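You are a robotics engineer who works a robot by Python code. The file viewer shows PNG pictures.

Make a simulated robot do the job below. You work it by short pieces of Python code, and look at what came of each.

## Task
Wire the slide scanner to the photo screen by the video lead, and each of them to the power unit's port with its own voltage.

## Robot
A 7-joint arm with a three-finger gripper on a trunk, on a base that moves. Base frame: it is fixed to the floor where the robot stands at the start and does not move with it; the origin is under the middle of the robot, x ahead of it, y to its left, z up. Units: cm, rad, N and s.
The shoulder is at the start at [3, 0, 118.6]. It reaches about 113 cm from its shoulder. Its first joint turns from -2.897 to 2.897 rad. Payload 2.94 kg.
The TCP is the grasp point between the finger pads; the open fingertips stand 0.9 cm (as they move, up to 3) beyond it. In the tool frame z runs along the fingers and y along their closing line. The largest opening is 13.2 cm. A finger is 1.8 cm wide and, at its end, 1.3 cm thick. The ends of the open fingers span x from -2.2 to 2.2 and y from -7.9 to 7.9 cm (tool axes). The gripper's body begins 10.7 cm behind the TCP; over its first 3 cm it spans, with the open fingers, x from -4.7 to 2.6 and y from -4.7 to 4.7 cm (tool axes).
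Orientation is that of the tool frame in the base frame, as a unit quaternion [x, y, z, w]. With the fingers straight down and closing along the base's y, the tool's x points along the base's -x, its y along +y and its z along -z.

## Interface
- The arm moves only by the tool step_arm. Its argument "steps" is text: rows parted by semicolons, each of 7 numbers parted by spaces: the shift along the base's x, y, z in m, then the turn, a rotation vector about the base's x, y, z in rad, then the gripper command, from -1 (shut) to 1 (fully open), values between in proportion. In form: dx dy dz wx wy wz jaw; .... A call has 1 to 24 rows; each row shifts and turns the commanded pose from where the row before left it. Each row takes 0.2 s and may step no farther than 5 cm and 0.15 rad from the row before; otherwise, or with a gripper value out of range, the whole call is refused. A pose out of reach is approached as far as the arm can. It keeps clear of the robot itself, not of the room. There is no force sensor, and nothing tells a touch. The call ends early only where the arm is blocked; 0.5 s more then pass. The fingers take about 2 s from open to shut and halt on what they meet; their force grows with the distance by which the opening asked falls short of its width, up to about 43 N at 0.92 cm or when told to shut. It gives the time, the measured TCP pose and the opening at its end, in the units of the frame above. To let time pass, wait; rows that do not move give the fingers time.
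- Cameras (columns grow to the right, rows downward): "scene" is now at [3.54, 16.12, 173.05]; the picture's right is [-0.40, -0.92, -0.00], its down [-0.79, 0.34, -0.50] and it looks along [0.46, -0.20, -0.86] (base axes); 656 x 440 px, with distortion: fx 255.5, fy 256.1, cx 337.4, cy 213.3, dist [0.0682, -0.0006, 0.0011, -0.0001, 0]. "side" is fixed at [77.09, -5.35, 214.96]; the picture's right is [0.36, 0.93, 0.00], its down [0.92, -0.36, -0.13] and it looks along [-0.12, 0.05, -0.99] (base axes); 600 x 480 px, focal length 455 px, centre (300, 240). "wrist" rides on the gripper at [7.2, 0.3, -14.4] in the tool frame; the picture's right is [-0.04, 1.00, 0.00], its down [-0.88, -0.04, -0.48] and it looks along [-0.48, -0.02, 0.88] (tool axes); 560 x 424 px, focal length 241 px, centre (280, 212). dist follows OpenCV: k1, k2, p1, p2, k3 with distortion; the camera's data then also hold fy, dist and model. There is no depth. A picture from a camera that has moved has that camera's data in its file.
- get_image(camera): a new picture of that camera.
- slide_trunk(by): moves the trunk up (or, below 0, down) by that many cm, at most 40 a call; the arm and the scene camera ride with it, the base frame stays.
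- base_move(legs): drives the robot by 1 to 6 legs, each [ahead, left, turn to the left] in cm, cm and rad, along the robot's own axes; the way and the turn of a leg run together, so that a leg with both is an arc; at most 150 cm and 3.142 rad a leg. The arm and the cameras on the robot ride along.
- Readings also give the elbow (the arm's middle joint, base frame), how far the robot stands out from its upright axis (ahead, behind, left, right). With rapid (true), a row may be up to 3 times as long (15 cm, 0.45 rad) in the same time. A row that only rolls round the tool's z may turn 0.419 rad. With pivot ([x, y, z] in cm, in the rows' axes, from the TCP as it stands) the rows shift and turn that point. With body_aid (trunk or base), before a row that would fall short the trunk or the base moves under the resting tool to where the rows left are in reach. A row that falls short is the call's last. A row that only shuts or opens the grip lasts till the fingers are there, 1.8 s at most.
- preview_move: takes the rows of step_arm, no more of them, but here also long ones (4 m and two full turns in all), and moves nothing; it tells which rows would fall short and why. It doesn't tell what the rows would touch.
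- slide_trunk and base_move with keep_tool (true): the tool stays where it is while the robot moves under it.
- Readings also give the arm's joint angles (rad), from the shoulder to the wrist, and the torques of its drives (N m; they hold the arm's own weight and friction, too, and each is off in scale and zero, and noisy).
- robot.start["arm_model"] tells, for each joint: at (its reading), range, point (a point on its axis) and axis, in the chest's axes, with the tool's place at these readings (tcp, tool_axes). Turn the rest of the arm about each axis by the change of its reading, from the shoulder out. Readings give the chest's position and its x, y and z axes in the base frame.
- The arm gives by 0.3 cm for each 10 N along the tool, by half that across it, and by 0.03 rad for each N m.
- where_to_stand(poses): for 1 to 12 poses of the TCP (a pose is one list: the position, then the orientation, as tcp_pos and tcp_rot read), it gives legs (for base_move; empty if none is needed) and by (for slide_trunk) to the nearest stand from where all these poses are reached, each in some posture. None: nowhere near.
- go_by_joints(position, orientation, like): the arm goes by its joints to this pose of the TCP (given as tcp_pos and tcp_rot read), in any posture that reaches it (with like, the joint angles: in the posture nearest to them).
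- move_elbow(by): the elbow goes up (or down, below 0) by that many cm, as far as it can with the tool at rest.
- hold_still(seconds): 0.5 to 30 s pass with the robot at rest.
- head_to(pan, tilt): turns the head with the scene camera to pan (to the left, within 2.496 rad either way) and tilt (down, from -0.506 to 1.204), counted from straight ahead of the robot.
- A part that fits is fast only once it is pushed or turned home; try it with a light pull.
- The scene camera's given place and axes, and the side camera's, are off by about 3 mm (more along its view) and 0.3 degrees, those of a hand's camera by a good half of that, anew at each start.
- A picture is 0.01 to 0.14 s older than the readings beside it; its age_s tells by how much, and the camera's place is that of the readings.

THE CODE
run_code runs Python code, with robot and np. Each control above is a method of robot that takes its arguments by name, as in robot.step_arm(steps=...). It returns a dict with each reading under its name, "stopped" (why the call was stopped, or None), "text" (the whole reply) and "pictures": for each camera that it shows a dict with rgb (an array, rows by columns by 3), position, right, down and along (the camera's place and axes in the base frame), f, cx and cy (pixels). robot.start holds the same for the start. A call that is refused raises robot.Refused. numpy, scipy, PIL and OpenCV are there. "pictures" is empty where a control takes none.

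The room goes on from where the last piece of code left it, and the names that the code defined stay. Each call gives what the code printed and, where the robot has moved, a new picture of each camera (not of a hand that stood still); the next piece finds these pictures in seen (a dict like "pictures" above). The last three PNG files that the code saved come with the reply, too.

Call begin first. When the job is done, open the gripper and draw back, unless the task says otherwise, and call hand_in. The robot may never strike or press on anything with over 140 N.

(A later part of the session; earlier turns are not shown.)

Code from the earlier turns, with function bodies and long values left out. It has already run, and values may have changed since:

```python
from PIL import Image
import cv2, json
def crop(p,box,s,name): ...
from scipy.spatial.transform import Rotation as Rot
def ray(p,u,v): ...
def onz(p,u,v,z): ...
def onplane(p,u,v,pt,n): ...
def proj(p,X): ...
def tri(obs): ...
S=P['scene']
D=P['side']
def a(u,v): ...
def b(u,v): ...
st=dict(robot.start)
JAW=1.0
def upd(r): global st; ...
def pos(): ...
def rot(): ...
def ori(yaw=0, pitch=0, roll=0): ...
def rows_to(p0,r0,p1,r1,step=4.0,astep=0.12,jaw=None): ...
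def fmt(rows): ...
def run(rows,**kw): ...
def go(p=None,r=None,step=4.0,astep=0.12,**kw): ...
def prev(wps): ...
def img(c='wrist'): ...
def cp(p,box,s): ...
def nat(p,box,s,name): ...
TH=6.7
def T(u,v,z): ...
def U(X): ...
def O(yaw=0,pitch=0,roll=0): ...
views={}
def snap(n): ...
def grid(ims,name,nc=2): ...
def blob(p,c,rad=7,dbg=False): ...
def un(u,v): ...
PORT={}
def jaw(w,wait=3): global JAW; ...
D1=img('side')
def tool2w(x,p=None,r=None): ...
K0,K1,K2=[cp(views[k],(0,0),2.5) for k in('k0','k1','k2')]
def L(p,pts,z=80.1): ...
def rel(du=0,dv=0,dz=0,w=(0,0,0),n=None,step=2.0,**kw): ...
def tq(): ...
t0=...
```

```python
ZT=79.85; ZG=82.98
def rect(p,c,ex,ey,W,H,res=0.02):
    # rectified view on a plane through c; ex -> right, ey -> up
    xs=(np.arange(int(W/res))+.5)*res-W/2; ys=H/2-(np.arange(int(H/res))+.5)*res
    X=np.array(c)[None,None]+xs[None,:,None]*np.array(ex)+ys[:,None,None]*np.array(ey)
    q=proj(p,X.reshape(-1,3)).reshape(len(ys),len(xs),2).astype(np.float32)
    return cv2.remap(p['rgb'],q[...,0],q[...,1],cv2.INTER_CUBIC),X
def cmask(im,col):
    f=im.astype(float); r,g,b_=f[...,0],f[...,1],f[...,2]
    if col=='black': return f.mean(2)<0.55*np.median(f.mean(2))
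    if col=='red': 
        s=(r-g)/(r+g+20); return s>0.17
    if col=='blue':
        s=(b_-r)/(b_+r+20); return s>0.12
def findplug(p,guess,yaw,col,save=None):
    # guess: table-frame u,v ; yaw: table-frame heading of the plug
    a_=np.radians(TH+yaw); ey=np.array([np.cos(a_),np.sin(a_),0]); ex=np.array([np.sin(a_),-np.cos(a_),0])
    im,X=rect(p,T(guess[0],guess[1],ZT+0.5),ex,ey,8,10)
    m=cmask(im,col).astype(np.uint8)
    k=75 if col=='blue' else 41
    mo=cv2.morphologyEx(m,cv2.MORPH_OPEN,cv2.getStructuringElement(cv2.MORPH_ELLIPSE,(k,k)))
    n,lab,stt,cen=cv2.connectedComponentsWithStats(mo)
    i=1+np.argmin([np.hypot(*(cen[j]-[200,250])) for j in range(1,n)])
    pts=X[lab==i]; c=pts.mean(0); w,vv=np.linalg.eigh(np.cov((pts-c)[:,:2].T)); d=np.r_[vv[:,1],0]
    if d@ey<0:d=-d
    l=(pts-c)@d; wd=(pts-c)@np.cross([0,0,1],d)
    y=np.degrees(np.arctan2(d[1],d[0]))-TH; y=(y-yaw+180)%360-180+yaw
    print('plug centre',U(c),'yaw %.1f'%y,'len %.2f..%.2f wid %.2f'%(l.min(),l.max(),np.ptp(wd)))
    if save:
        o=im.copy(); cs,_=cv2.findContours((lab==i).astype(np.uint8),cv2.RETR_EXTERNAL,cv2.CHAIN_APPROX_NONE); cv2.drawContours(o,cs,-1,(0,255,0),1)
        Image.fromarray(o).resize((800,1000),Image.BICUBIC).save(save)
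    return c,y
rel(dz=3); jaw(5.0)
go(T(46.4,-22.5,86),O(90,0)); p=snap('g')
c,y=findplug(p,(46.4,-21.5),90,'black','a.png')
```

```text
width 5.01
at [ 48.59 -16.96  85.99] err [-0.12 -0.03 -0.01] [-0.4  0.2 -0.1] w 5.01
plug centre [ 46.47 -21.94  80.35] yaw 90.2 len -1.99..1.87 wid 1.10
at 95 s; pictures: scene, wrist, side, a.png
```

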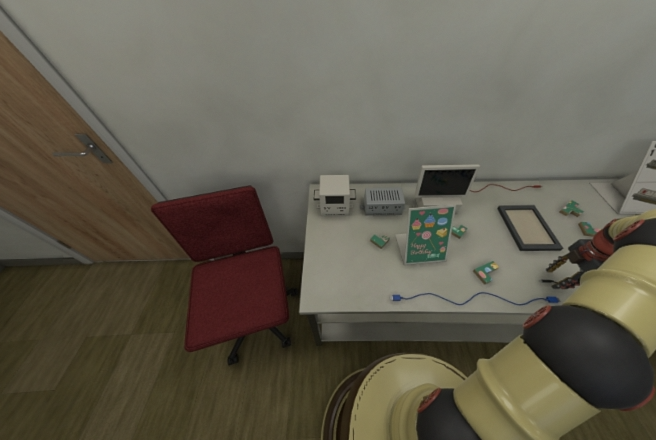

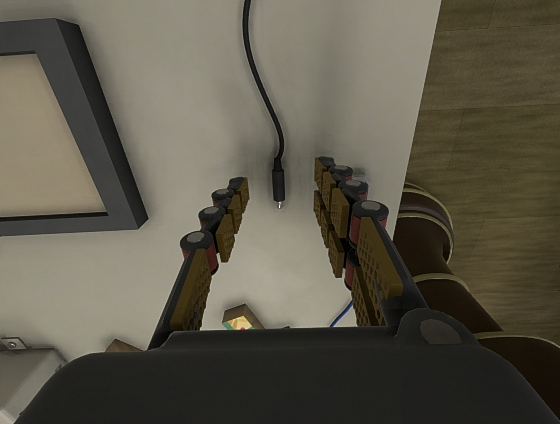

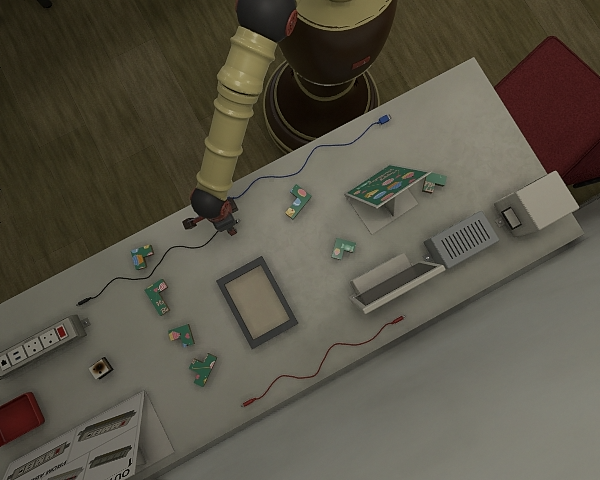

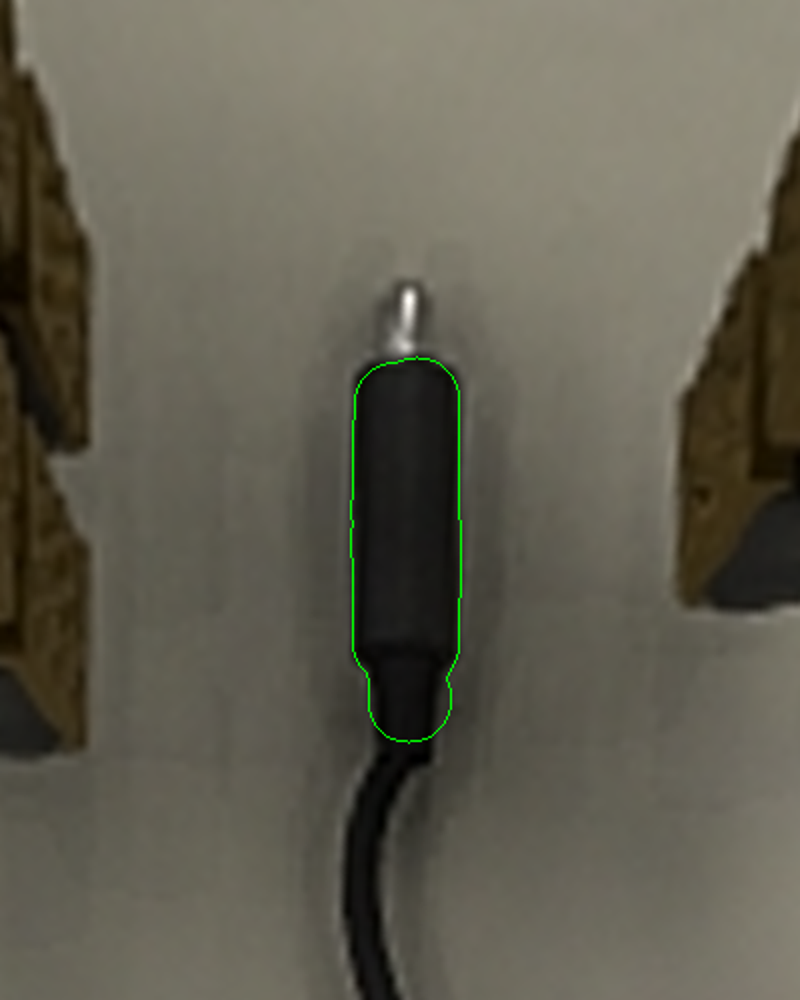

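```python
def cmask(im,col):
    f=im.astype(float); r,g,b_=f[...,0],f[...,1],f[...,2]
    if col=='black': return f.mean(2)<0.40*np.median(f.mean(2))+6
    if col=='red': 
        s=(r-g)/(r+g+20); return s>0.17
    if col=='blue':
        s=(b_-r)/(b_+r+20); return s>0.12
c,y=findplug(p,(46.4,-21.5),90,'black')
def fine(p,r=None,tol=0.08,it=3):
    for i in range(it):
        e=np.array(p)-pos(); w=np.zeros(3) if r is None else (r*rot().inv()).as_rotvec()
        if np.abs(e).max()<tol and np.linalg.norm(w)<0.007: break
        run([list(e/100*0.85)+list(w*0.8)+[JAW]])
    print('fine',U(pos()),(U(pos())-U(p)).round(2),'' if r is None else np.degrees((rot()*r.inv()).as_rotvec()).round(1))
# camera in the tool frame (mean of all views)
cm=np.mean([v['R'].as_matrix().T@(v['position']-v['tcp']) for v in views.values()],0)
ax={k:np.mean([v['R'].as_matrix().T@v[k] for v in views.values()],0) for k in('right','down','along')}
print(cm,ax)
def toolcam(p):
    q=dict(p); q['position']=cm; q.update(ax); return q
def toolview(p,z,name,W=8,H=10,cx=-1.0,gain=1.6):
    im,X=rect(toolcam(p),[cx,0,z],[0,-1,0],[-1,0,0],W,H,0.01)
    im=np.clip(im*gain,0,255).astype(np.uint8)
    for x in range(-5,4):
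        r_=int((H/2+(x-cx))/0.01); cv2.line(im,(0,r_),(60,r_),(0,255,0),1); cv2.line(im,(im.shape[1]-60,r_),(im.shape[1],r_),(0,255,0),1); cv2.putText(im,str(x),(5,r_-3),0,0.6,(0,255,0),1)
    for y in range(-3,4):
        c_=int((W/2-y)/0.01); cv2.line(im,(c_,0),(c_,60),(0,255,0),1); cv2.putText(im,str(y),(c_+3,20),0,0.6,(0,255,0),1)
    if name: Image.fromarray(im).save(name)
    return im
jaw(2.6)
go(T(46.47,-22.7,83.3),O(90,0),step=1.5); fine(T(46.47,-22.7,83.02),O(90.2,0))
p=snap('g'); toolview(p,2.65,'a.png');
```

```text
plug centre [ 46.46 -21.79  80.35] yaw 89.6 len -1.74..1.70 wid 1.07
[  7.25342131   0.35948462 -14.3781876 ] {'right': array([-4.34403151e-02,  9.99037396e-01,  5.10835788e-04]), 'down': array([-0.8783584 , -0.03796432, -0.47649422]), 'along': array([-0.47602999, -0.02116403,  0.87917977])}
width 2.61
at [ 48.81 -17.13  83.33] err [ 0.01 -0.01  0.03] [-0.3 -0.2  0.3] w 2.61
fine [ 46.48 -22.63  82.95] [ 0.01  0.07 -0.07] [0.5 0.  0.1]
at 98 s; pictures: scene, wrist, side, a.png
```

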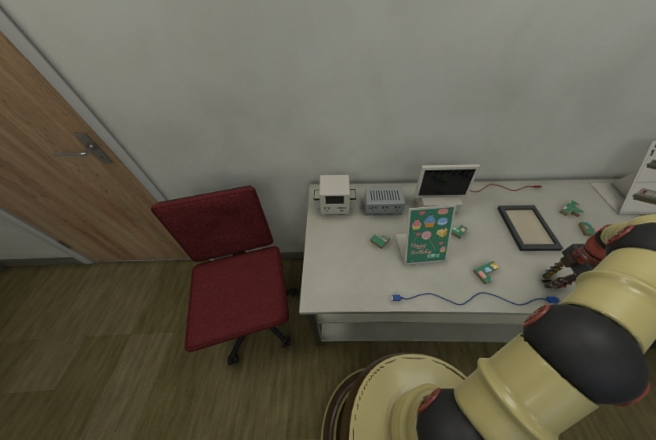

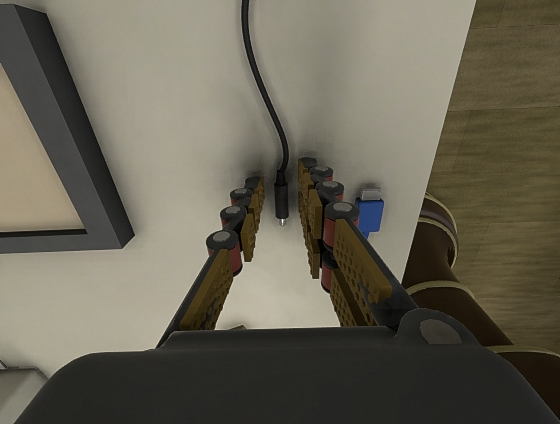

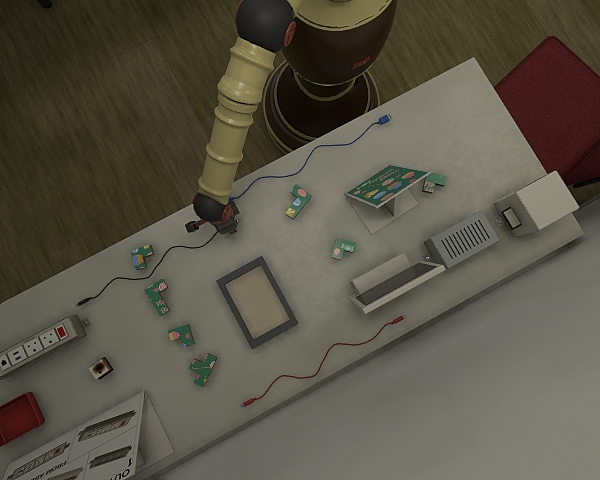

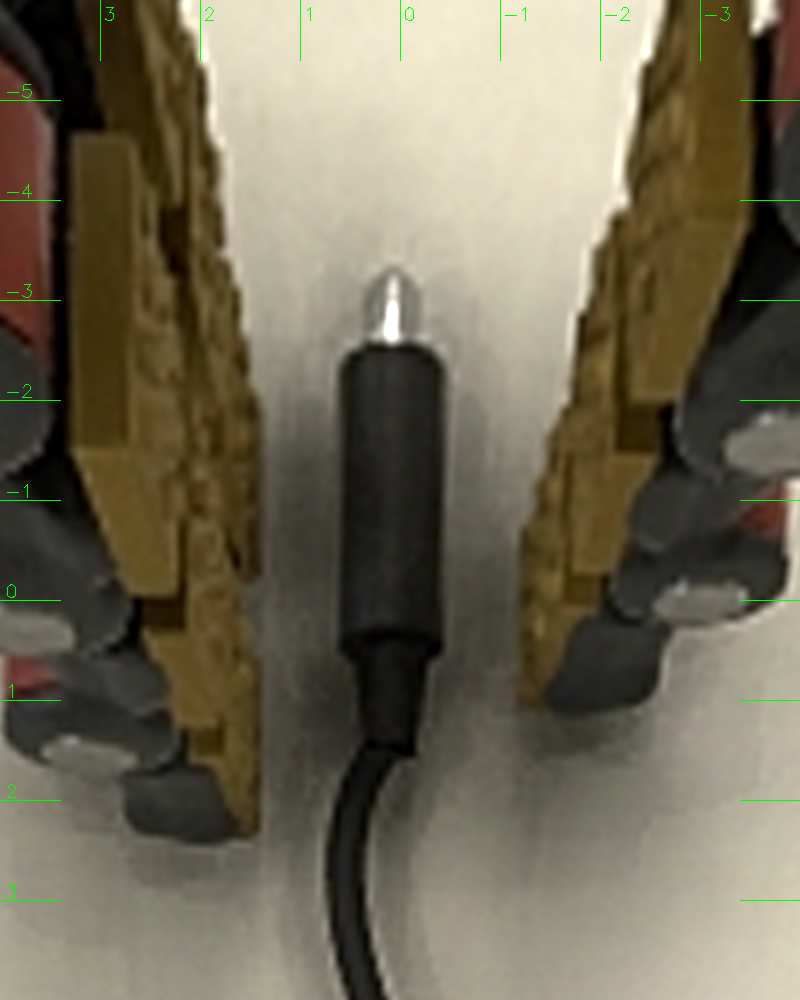

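```python
rel(dv=-0.15,dz=0.04); print(U(pos()))
jaw(1.3); jaw(0.0,6)
print(U(pos()),tq())
p=snap('g'); toolview(p,2.65,'a.png');
```

```text
[ 46.39 -22.83  83.01]
width 1.35
width 1.09
[ 46.56 -22.74  82.96] [-5.800e-01 -3.860e+01 -2.297e+01 -1.252e+01  0.000e+00 -7.000e-02
 -1.000e-02]
at 103 s; pictures: scene, wrist, side, a.png
```

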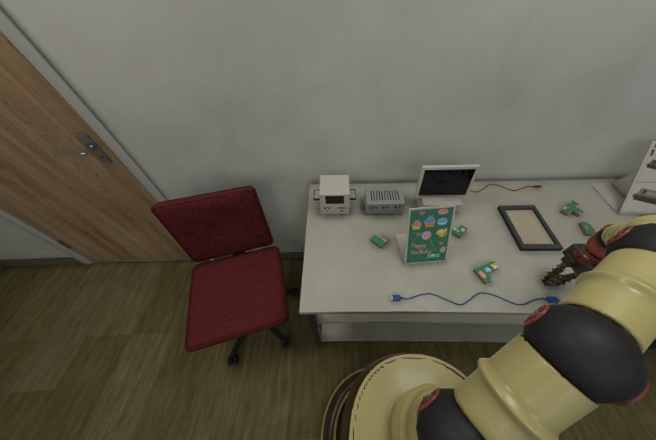

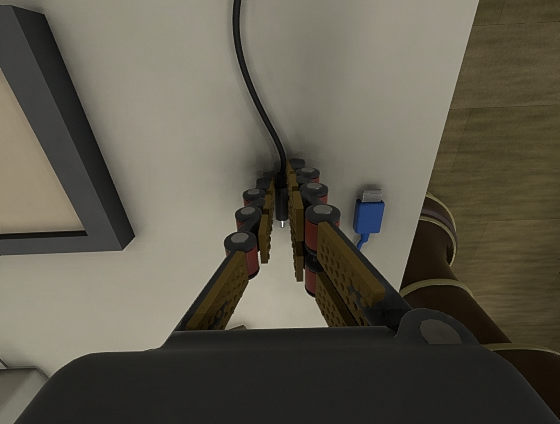

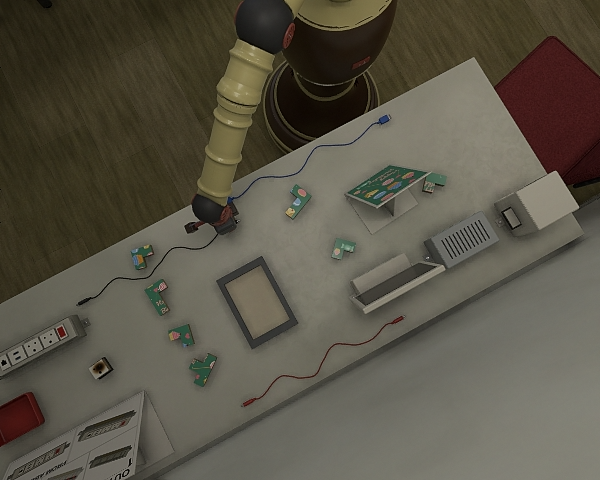

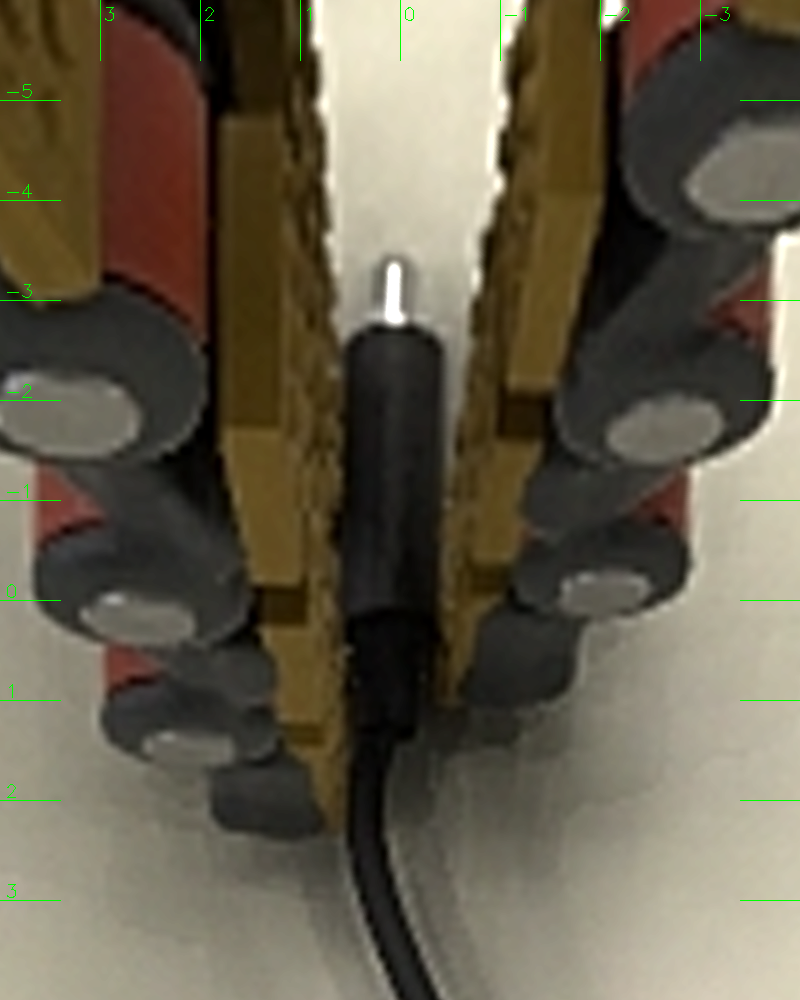

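```python
go(T(46.5,-24,90),step=2); p=snap('g'); toolview(p,2.65,'a.png')
go(T(46.5,-28,108),step=2.5)
r=upd(robot.slide_trunk(by=20)); print(U(pos()),st['trunk travel left (down, up)'])
upd(robot.head_to(pan=-0.6,tilt=0.9));
```

```text
at [ 49.07 -18.5   90.  ] err [ 0.09 -0.09  0.  ] [0. 0. 0.] w 1.09
at [ 49.29 -22.36 108.02] err [-0.16  0.02  0.02] [0. 0. 0.] w 1.09
[ 46.51 -28.   127.87] [-45.2, 8.8]
at 111 s; pictures: scene, wrist, side, a.png
```

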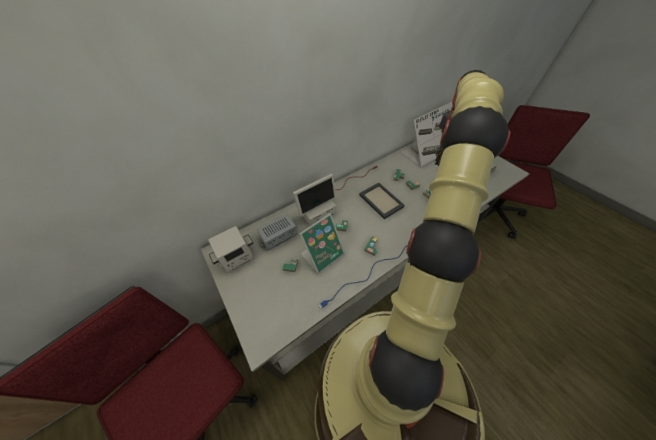

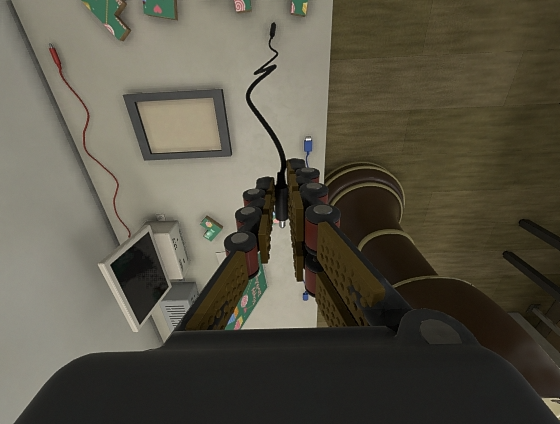

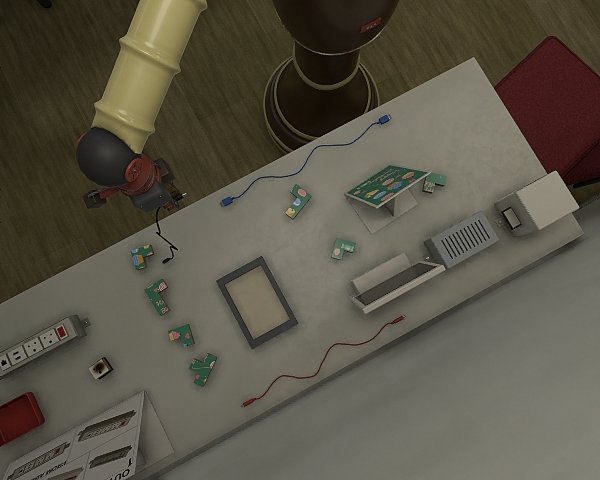

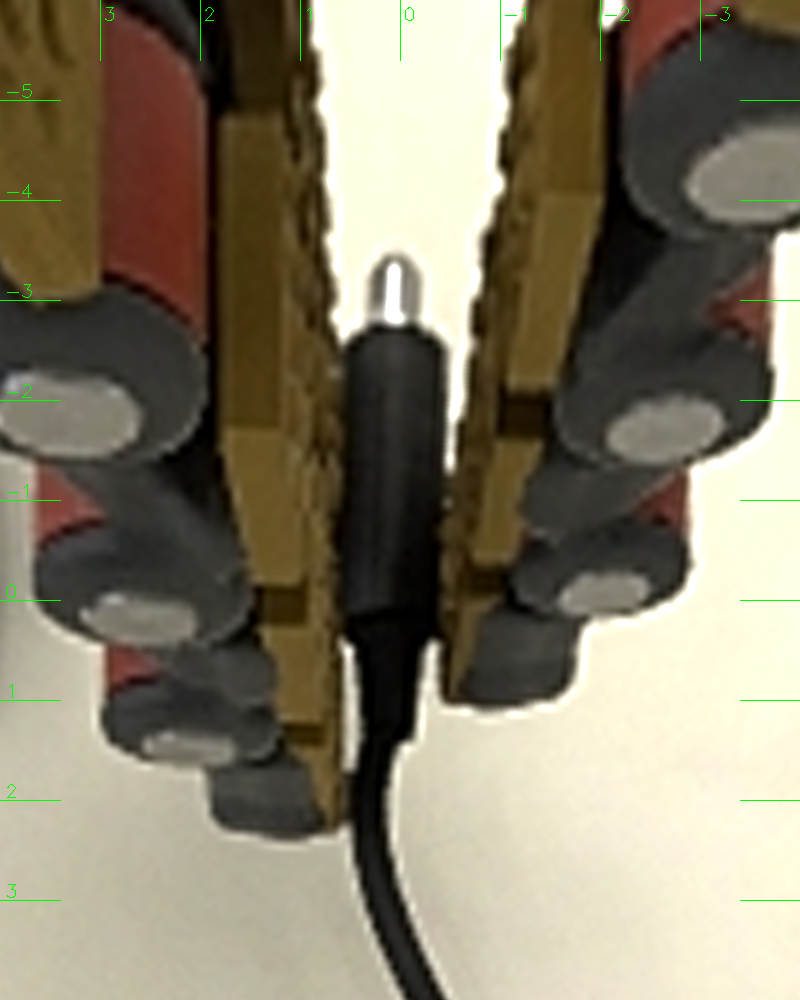

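```python
go(T(47,-26,142),step=2)
upd(robot.head_to(pan=-0.1,tilt=0.95))
go(T(48,10,143),O(45,0),step=2,astep=0.06)
go(T(52,42,142),O(0,0),step=2,astep=0.06)
upd(robot.hold_still(seconds=2));
```

```text
at [ 49.69 -20.47 142.08] err [-0.02 -0.13  0.08] [0. 0. 0.] w 1.09
at [ 46.43  15.56 142.99] err [-0.08  0.03 -0.01] [0.1 0.3 0.1] w 1.09
at [ 46.72  48.04 141.99] err [-0.02  0.26 -0.01] [-0.4  0.4 -0.2] w 1.09
at 127 s; pictures: scene, wrist, side
```

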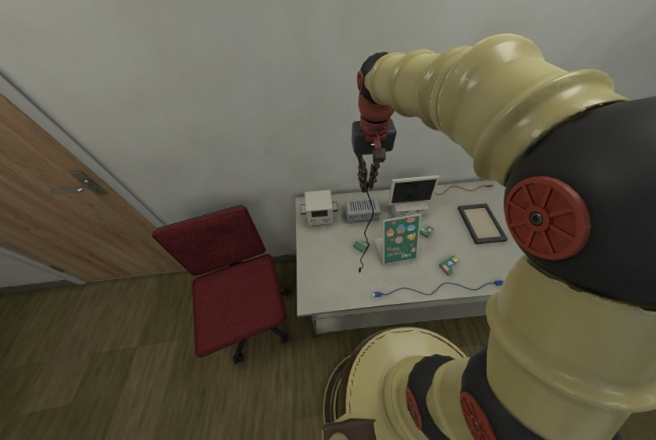

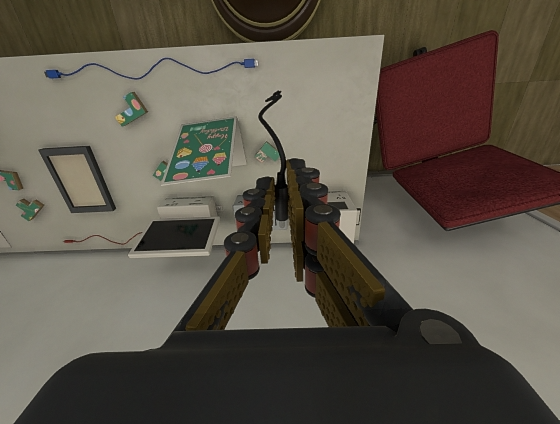

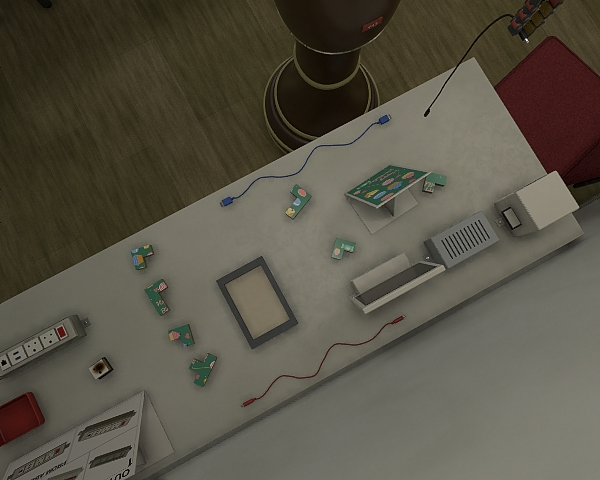

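```python
X,e=tri([(seen['scene'],360,272),(seen['side'],425,117)]);print(U(X),e)
dz=X[2]-ZT
go(T(51,43,142-dz),step=2)
go(T(50,50,142-dz-5),step=1.5)
go(T(51,58,142-dz-13),step=1.5)
upd(robot.slide_trunk(by=-10))
print(U(pos()))
```

```text
[47.38 41.31 90.  ] [[-0.4, -0.3], [-0.7, -0.1]]
at [ 45.82  48.58 132.01] err [ 0.19 -0.08  0.16] [0. 0. 0.] w 1.09
at [ 43.72  55.59 126.75] err [-0.1  0.1 -0.1] [0. 0. 0.] w 1.09
at [ 44.25  63.58 118.86] err [0.37 0.03 0.01] [0. 0. 0.] w 1.09
[ 51.24  57.92 108.89]
at 139 s; pictures: scene, wrist, side
```

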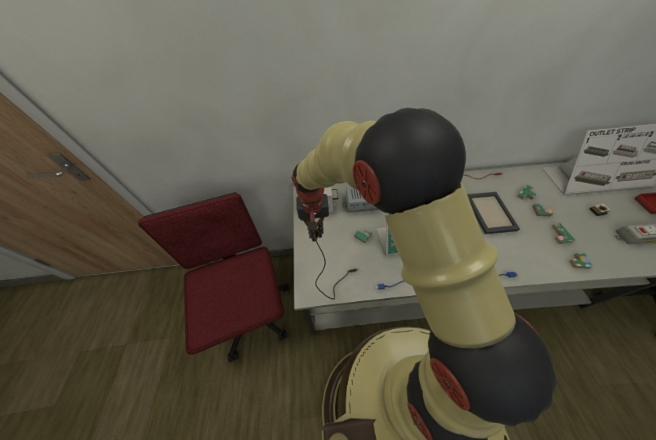

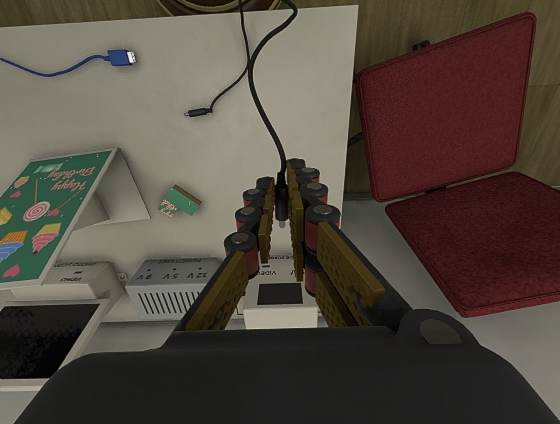

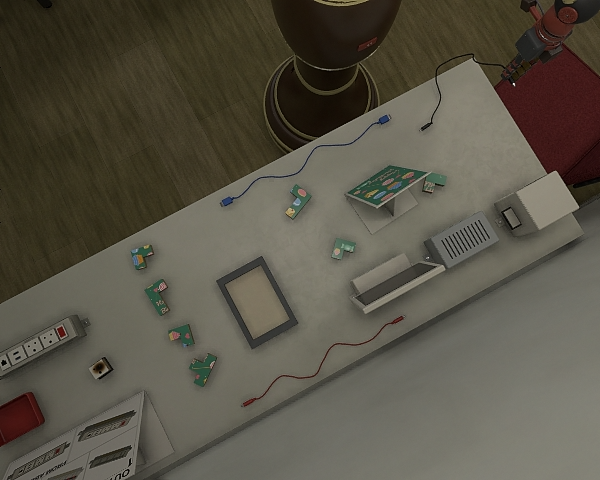

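```python
go(T(58,61,106),step=1.5)
upd(robot.slide_trunk(by=-10))
go(T(66,61,90),step=1.5)
go(T(71.5,60,86.6),O(0,0),step=1.5)
fine(T(72.7,60,86.6),O(0,0))
p=snap('i0'); toolview(p,2.62,'a.png',gain=1.2); print(proj(p,PORT['s5']),blob(p,proj(p,PORT['s5'])))
```

```text
at [ 50.59  67.23 106.05] err [ 0.1  -0.12  0.05] [ 0.  -0.1  0. ] w 1.09
at [58.58 68.42 89.93] err [ 0.15  0.14 -0.07] [0. 0. 0.] w 1.09
at [63.91 67.96 86.67] err [-0.1   0.03  0.07] [ 0.1 -0.1 -0.2] w 1.09
fine [72.61 59.93 86.69] [-0.09 -0.07  0.09] [0.1 0.1 0.4]
[282.44570023 243.60116499] [282.71212694 244.51369475  30.68985507]
at 152 s; pictures: scene, wrist, side, a.png
```

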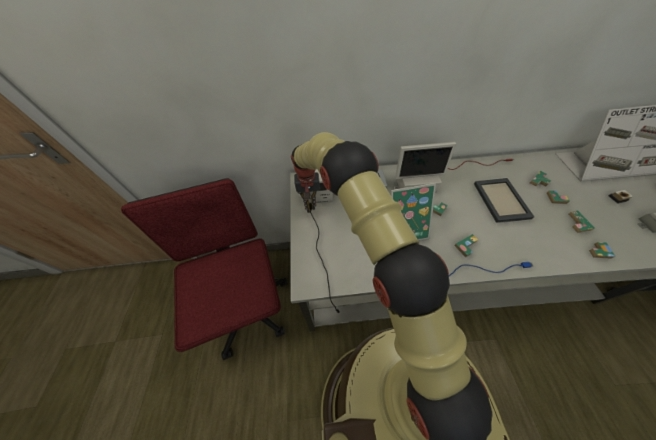

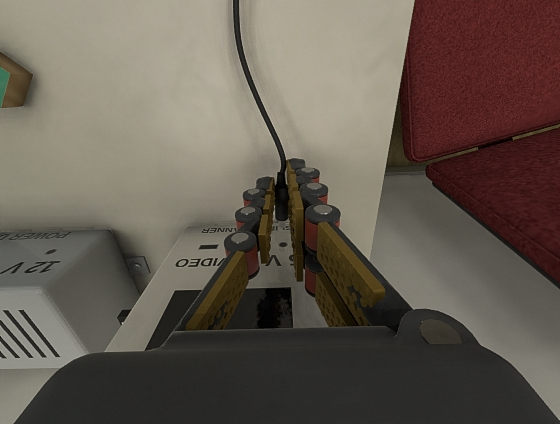

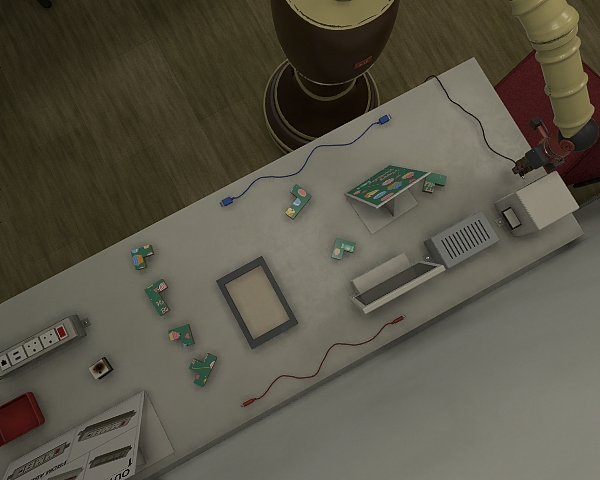

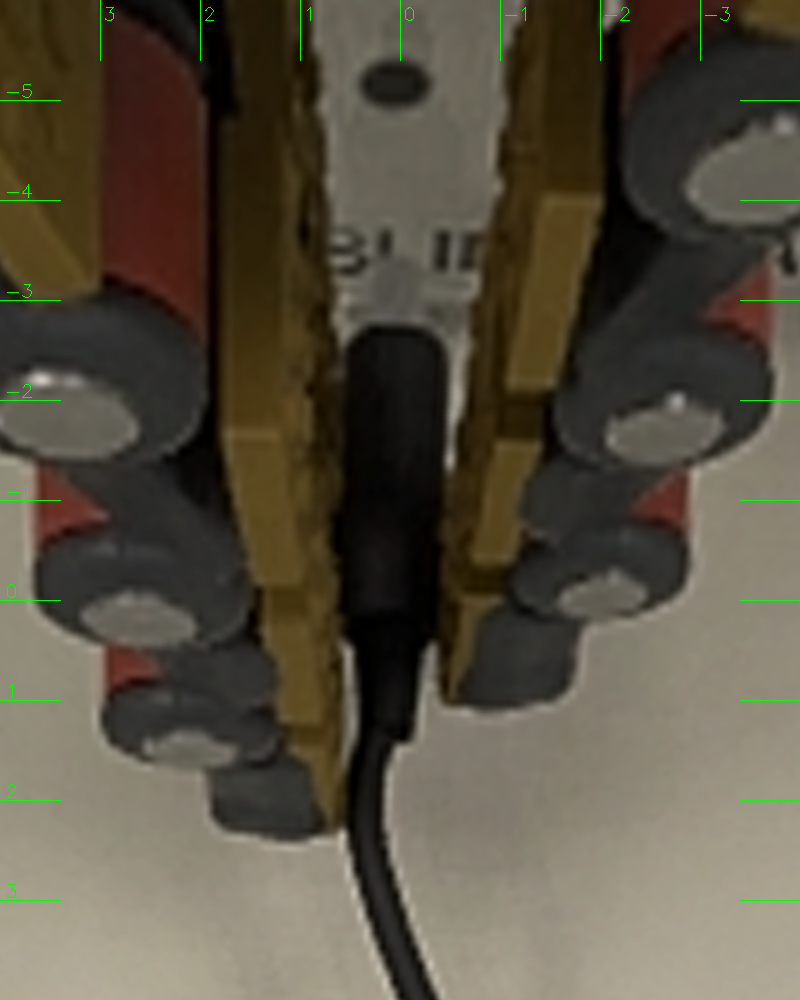

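```python
AM=robot.start['arm_model']
def fk(q=None):
    q=np.array(st['joint angles'] if q is None else q); dq=q-np.array(AM['at'])
    pts=np.array(AM['point'],float); axs=np.array(AM['axis'],float); tcp=np.array(AM['tcp'],float)
    for i in range(7):
        Ri=Rot.from_rotvec(axs[i]/np.linalg.norm(axs[i])*dq[i]); o=pts[i].copy()
        pts[i+1:]=o+Ri.apply(pts[i+1:]-o) if i<6 else pts[i+1:]
        if i<6: axs[i+1:]=Ri.apply(axs[i+1:])
        tcp=o+Ri.apply(tcp-o)
    Cx=np.array(st['chest axes']); c0=np.array(st['chest position'])
    return pts@Cx+c0,axs@Cx,tcp@Cx+c0
SIG=np.array([0.35,0.6,0.35,0.25,0.07,0.07,0.06])
def force(t0,tip=(-3.4,0,2.6)):
    pts,axs,tcp=fk(); P_=tcp+rot().apply(tip)
    J=np.cross(axs,(P_-pts)/100)   # 7x3
    F=np.linalg.lstsq(J/SIG[:,None],(tq()-t0)/SIG,rcond=None)[0]
    return U(F).round(1)   # force that the hand exerts
def portpix(k):
    p=snap('tmp'); b_=blob(p,proj(p,PORT[k]),rad=6)
    return p,b_
def port_in_tool(b_,z):
    return onz(toolcam(views['tmp']),b_[0],b_[1],z)[:2].round(2)
ts=[]
for i in range(4):
    rel(du=0.3,dz=-0.02); ts.append(tq()); p,b_=portpix('s5'); print(U(pos()),b_,port_in_tool(b_,2.62),tq())
t0=np.mean(ts[1:],0)
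toolview(p,2.62,'a.png',gain=1.5);
```

```text
[72.89 60.02 86.39] [282.4801126  241.93098438  31.91884058] [-4.88  0.04] [-5.600e-01 -3.799e+01 -2.370e+01 -1.316e+01 -3.000e-02 -1.800e-01
  1.000e-01]
[73.21 60.07 86.62] [282.87389528 239.34971016  30.32564841] [-4.62  0.08] [ -0.53 -39.34 -23.7  -12.45   0.    -0.21   0.  ]
[73.51 59.91 86.51] [283.12695152 236.68385374  30.81012658] [-4.34  0.11] [-9.000e-02 -3.968e+01 -2.375e+01 -1.318e+01 -3.000e-02 -2.000e-01
 -9.000e-02]
[73.79 59.98 86.41] [283.23128409 233.54065444  29.55311355] [-4.02  0.13] [-7.900e-01 -3.955e+01 -2.336e+01 -1.289e+01 -3.000e-02 -2.700e-01
 -8.000e-02]
at 158 s; pictures: scene, wrist, side, a.png
```

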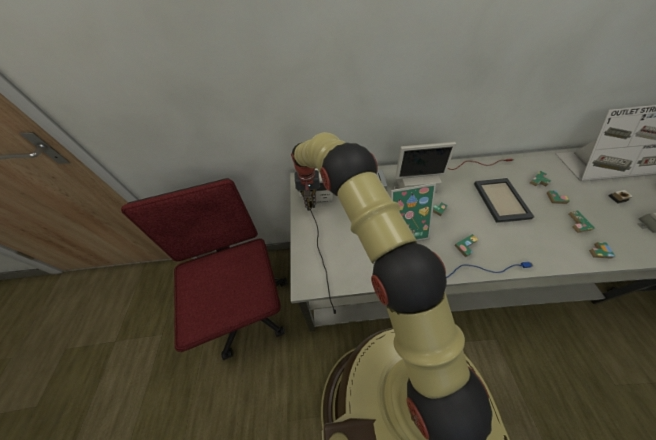

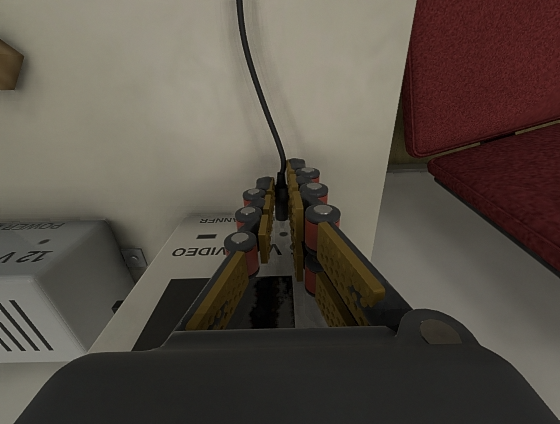

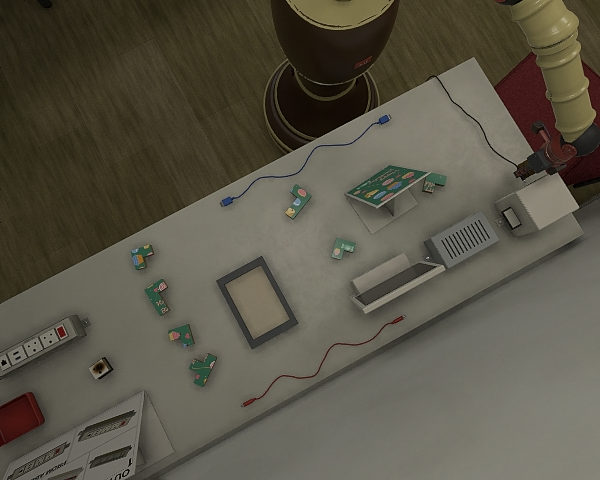

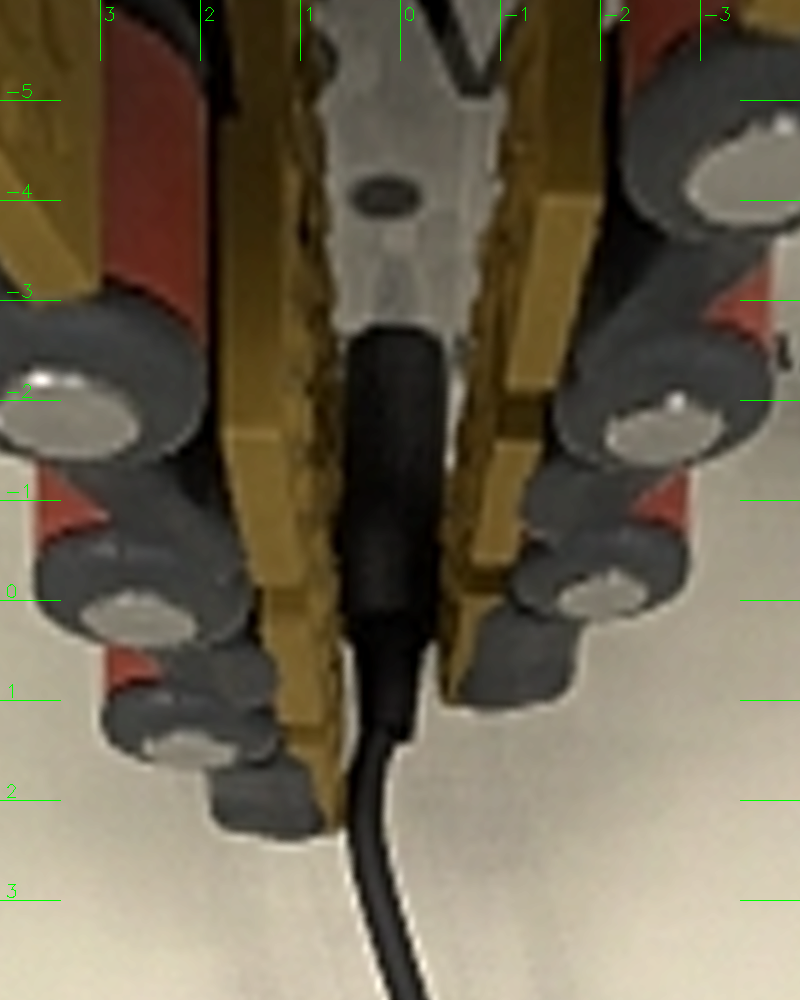

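```python
rel(dv=0.07)
ims=[]
for i in range(7):
    rel(du=0.15); F=force(t0); p=snap('tmp'); print(i,U(pos()),F,st['gripper_width'])
    ims.append(Image.fromarray(toolview(p,2.62,None,W=3.2,H=5,cx=-2.8,gain=2)))
    if F[0]>4: break
grid(ims,'a.png',4)
```

```text
0 [73.98 59.96 86.45] [-0.2 -0.1  0.1] 1.09
1 [74.04 60.11 86.53] [-0.2 -0.2  0.4] 1.09
2 [74.27 60.02 86.33] [-0.7  0.1  0.9] 1.09
3 [74.41 60.01 86.48] [-0.2  0.3  0.8] 1.09
4 [74.47 60.04 86.33] [ 1.2 -0.2  0.7] 1.09
5 [74.7  60.13 86.43] [2.5 1.5 2.4] 1.09
6 [74.75 60.13 86.44] [3.6 2.3 2.3] 1.09
at 168 s; pictures: scene, wrist, side, a.png
```

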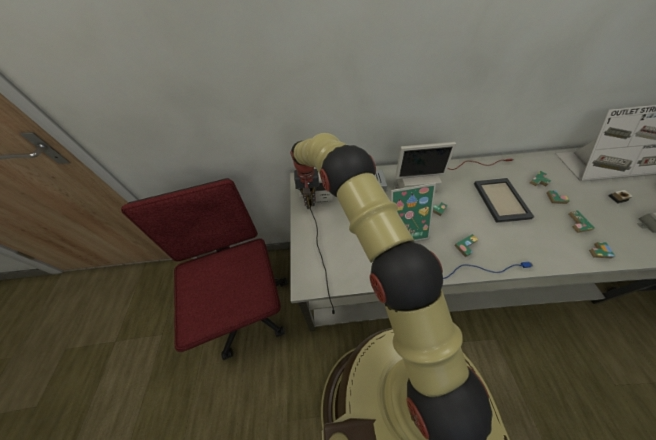

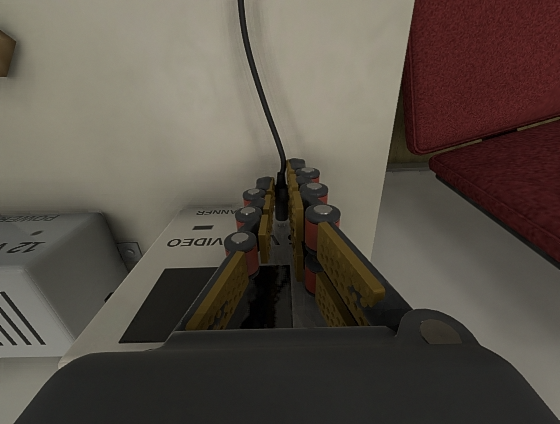

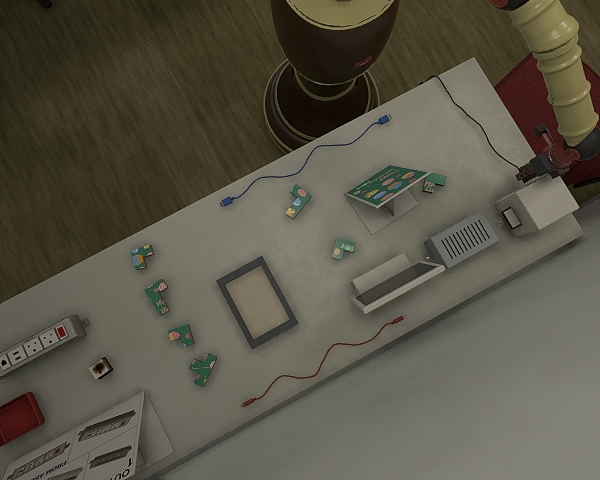

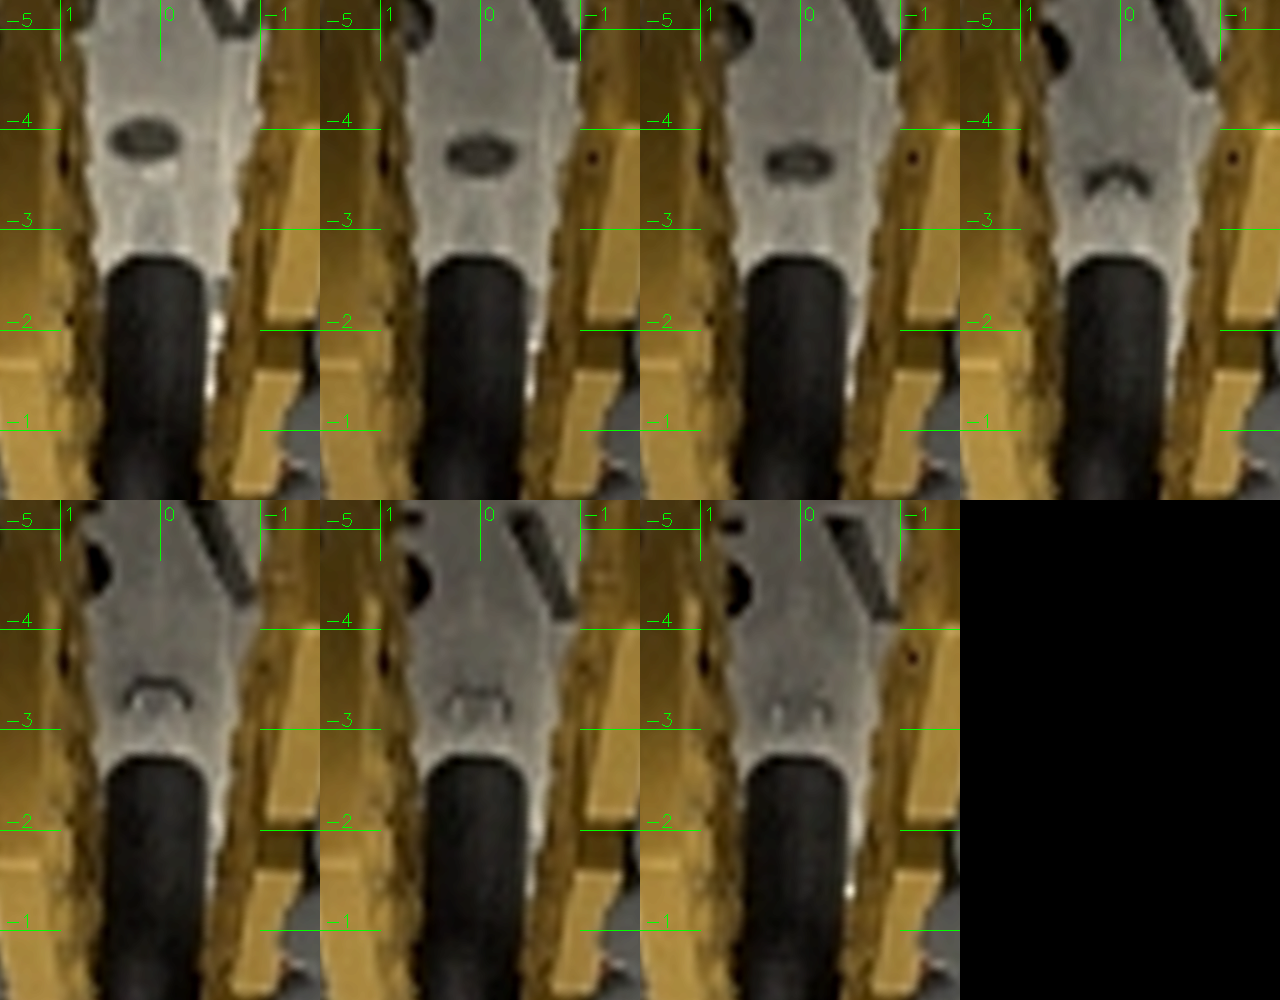

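```python
def push(n,du=0.12,fmax=14,zt=2.62,k=0.012,W=3.2):
    ims=[]; F=force(t0)
    for i in range(n):
        rel(du=du,dv=-np.clip(F[1]*k,-.06,.06),dz=-np.clip(F[2]*k*1.5,-.08,.08)); F=force(t0); p=snap('tmp'); print(i,U(pos()),F,st['gripper_width'])
        ims.append(Image.fromarray(toolview(p,zt,None,W=W,H=5,cx=-2.8,gain=2)))
        if F[0]>fmax: break
    grid(ims[-8:],'a.png',4)
push(8)
```

```text
0 [74.78 60.04 86.39] [ 5.1  0.5 -0.6] 1.09
1 [74.81 60.07 86.46] [ 5.6 -0.4 -0. ] 1.09
2 [74.85 60.08 86.46] [ 7.2 -0.3 -1.2] 1.09
3 [74.9  60.11 86.35] [ 9.7  0.8 -3. ] 1.09
4 [75.04 60.04 86.49] [11.5 -1.  -1. ] 1.09
5 [75.05 60.02 86.49] [11.9 -1.2 -1.2] 1.09
6 [75.47 60.19 86.52] [ 8.7 -0.4 -0.9] 1.09
7 [75.48 60.19 86.52] [8.9 0.  1. ] 1.09
at 173 s; pictures: scene, wrist, side, a.png
```

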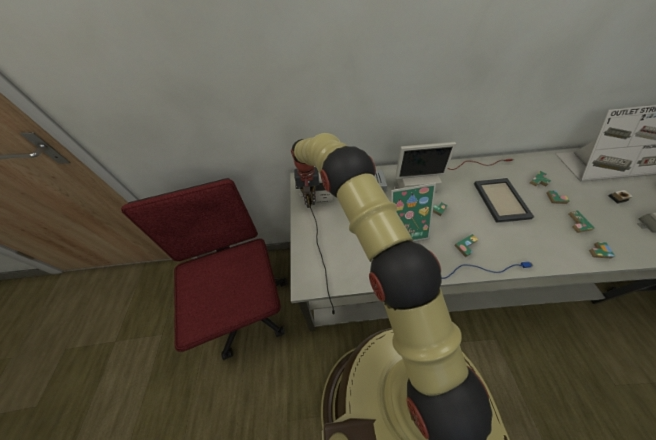

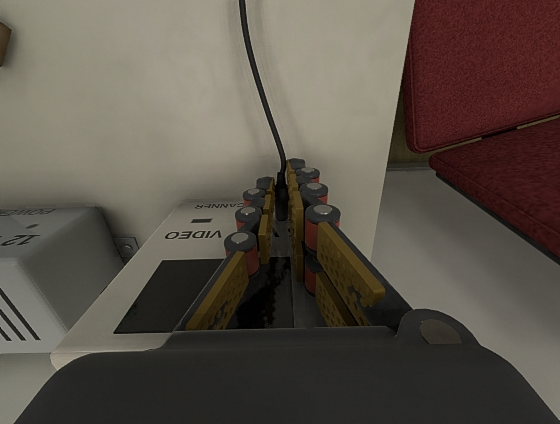

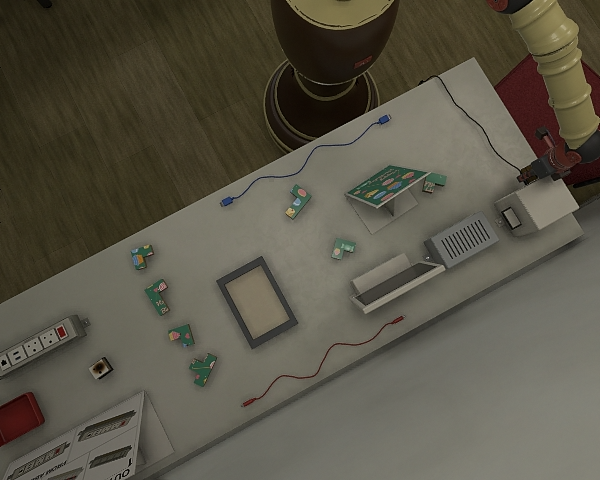

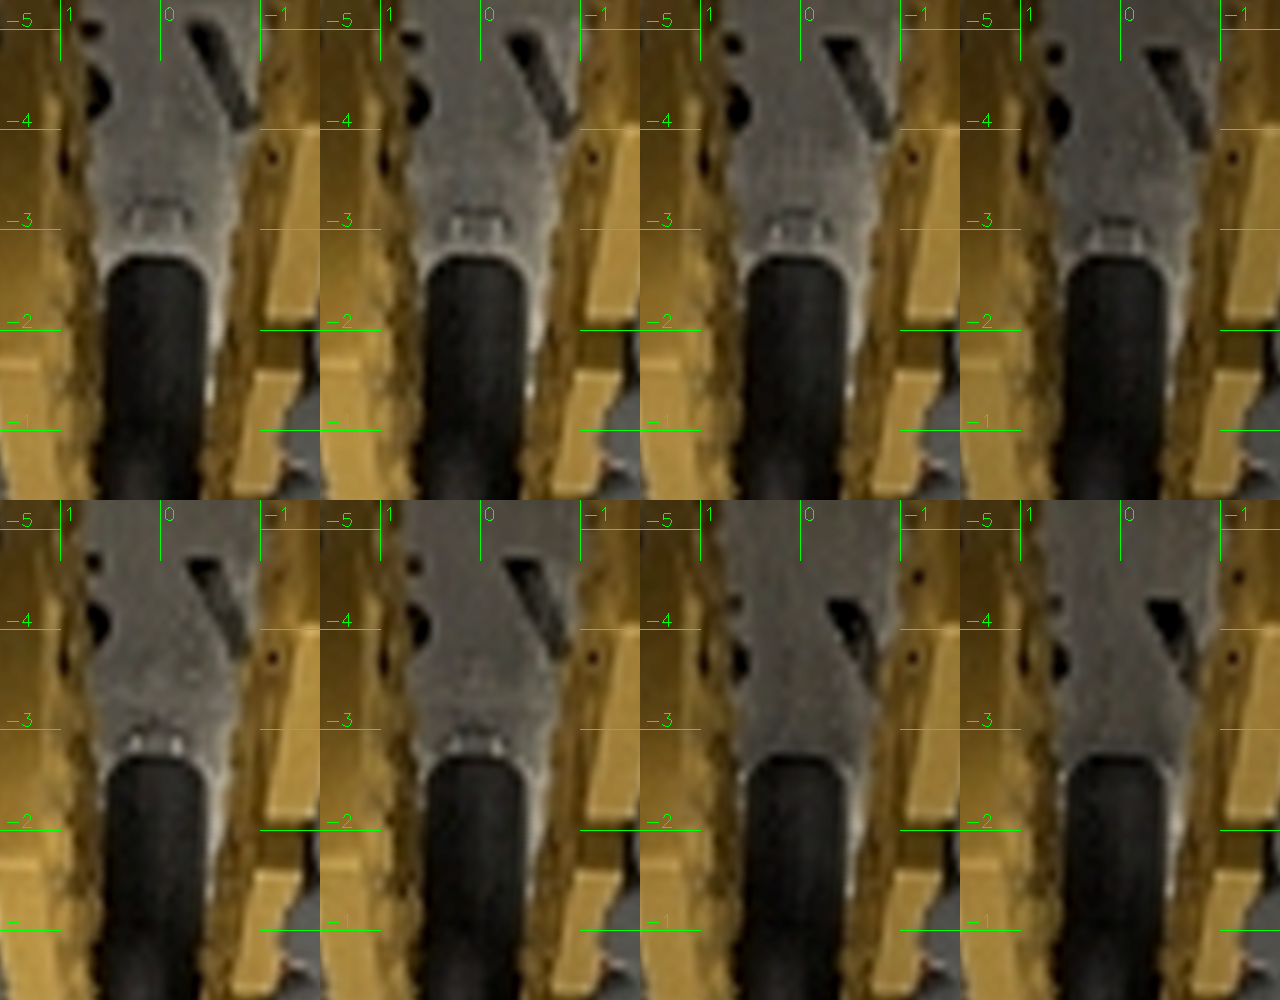

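```python
push(3,fmax=14)
for i in range(14):
    rel(du=-0.12); F=force(t0); print(i,U(pos()),F)
    if F[0]<-2.5: break
p=snap('tmp'); toolview(p,2.62,'b.png',gain=2);
```

```text
0 [75.49 60.09 86.31] [11.9  0.6 -0.4] 1.09
1 [75.49 60.09 86.31] [15.1  0.6 -1.6] 1.09
0 [75.49 60.08 86.31] [13.2 -1.1 -0.6]
1 [75.49 60.08 86.3 ] [ 9.8 -1.4  1.7]
2 [75.48 60.08 86.29] [6.5 1.  0.1]
3 [75.48 60.08 86.29] [ 6.5  1.  -0.1]
4 [75.47 60.09 86.28] [1.  0.1 3.1]
5 [75.47 60.09 86.27] [-3.   0.2  7.5]
at 177 s; pictures: scene, wrist, side, a.png, b.png
```

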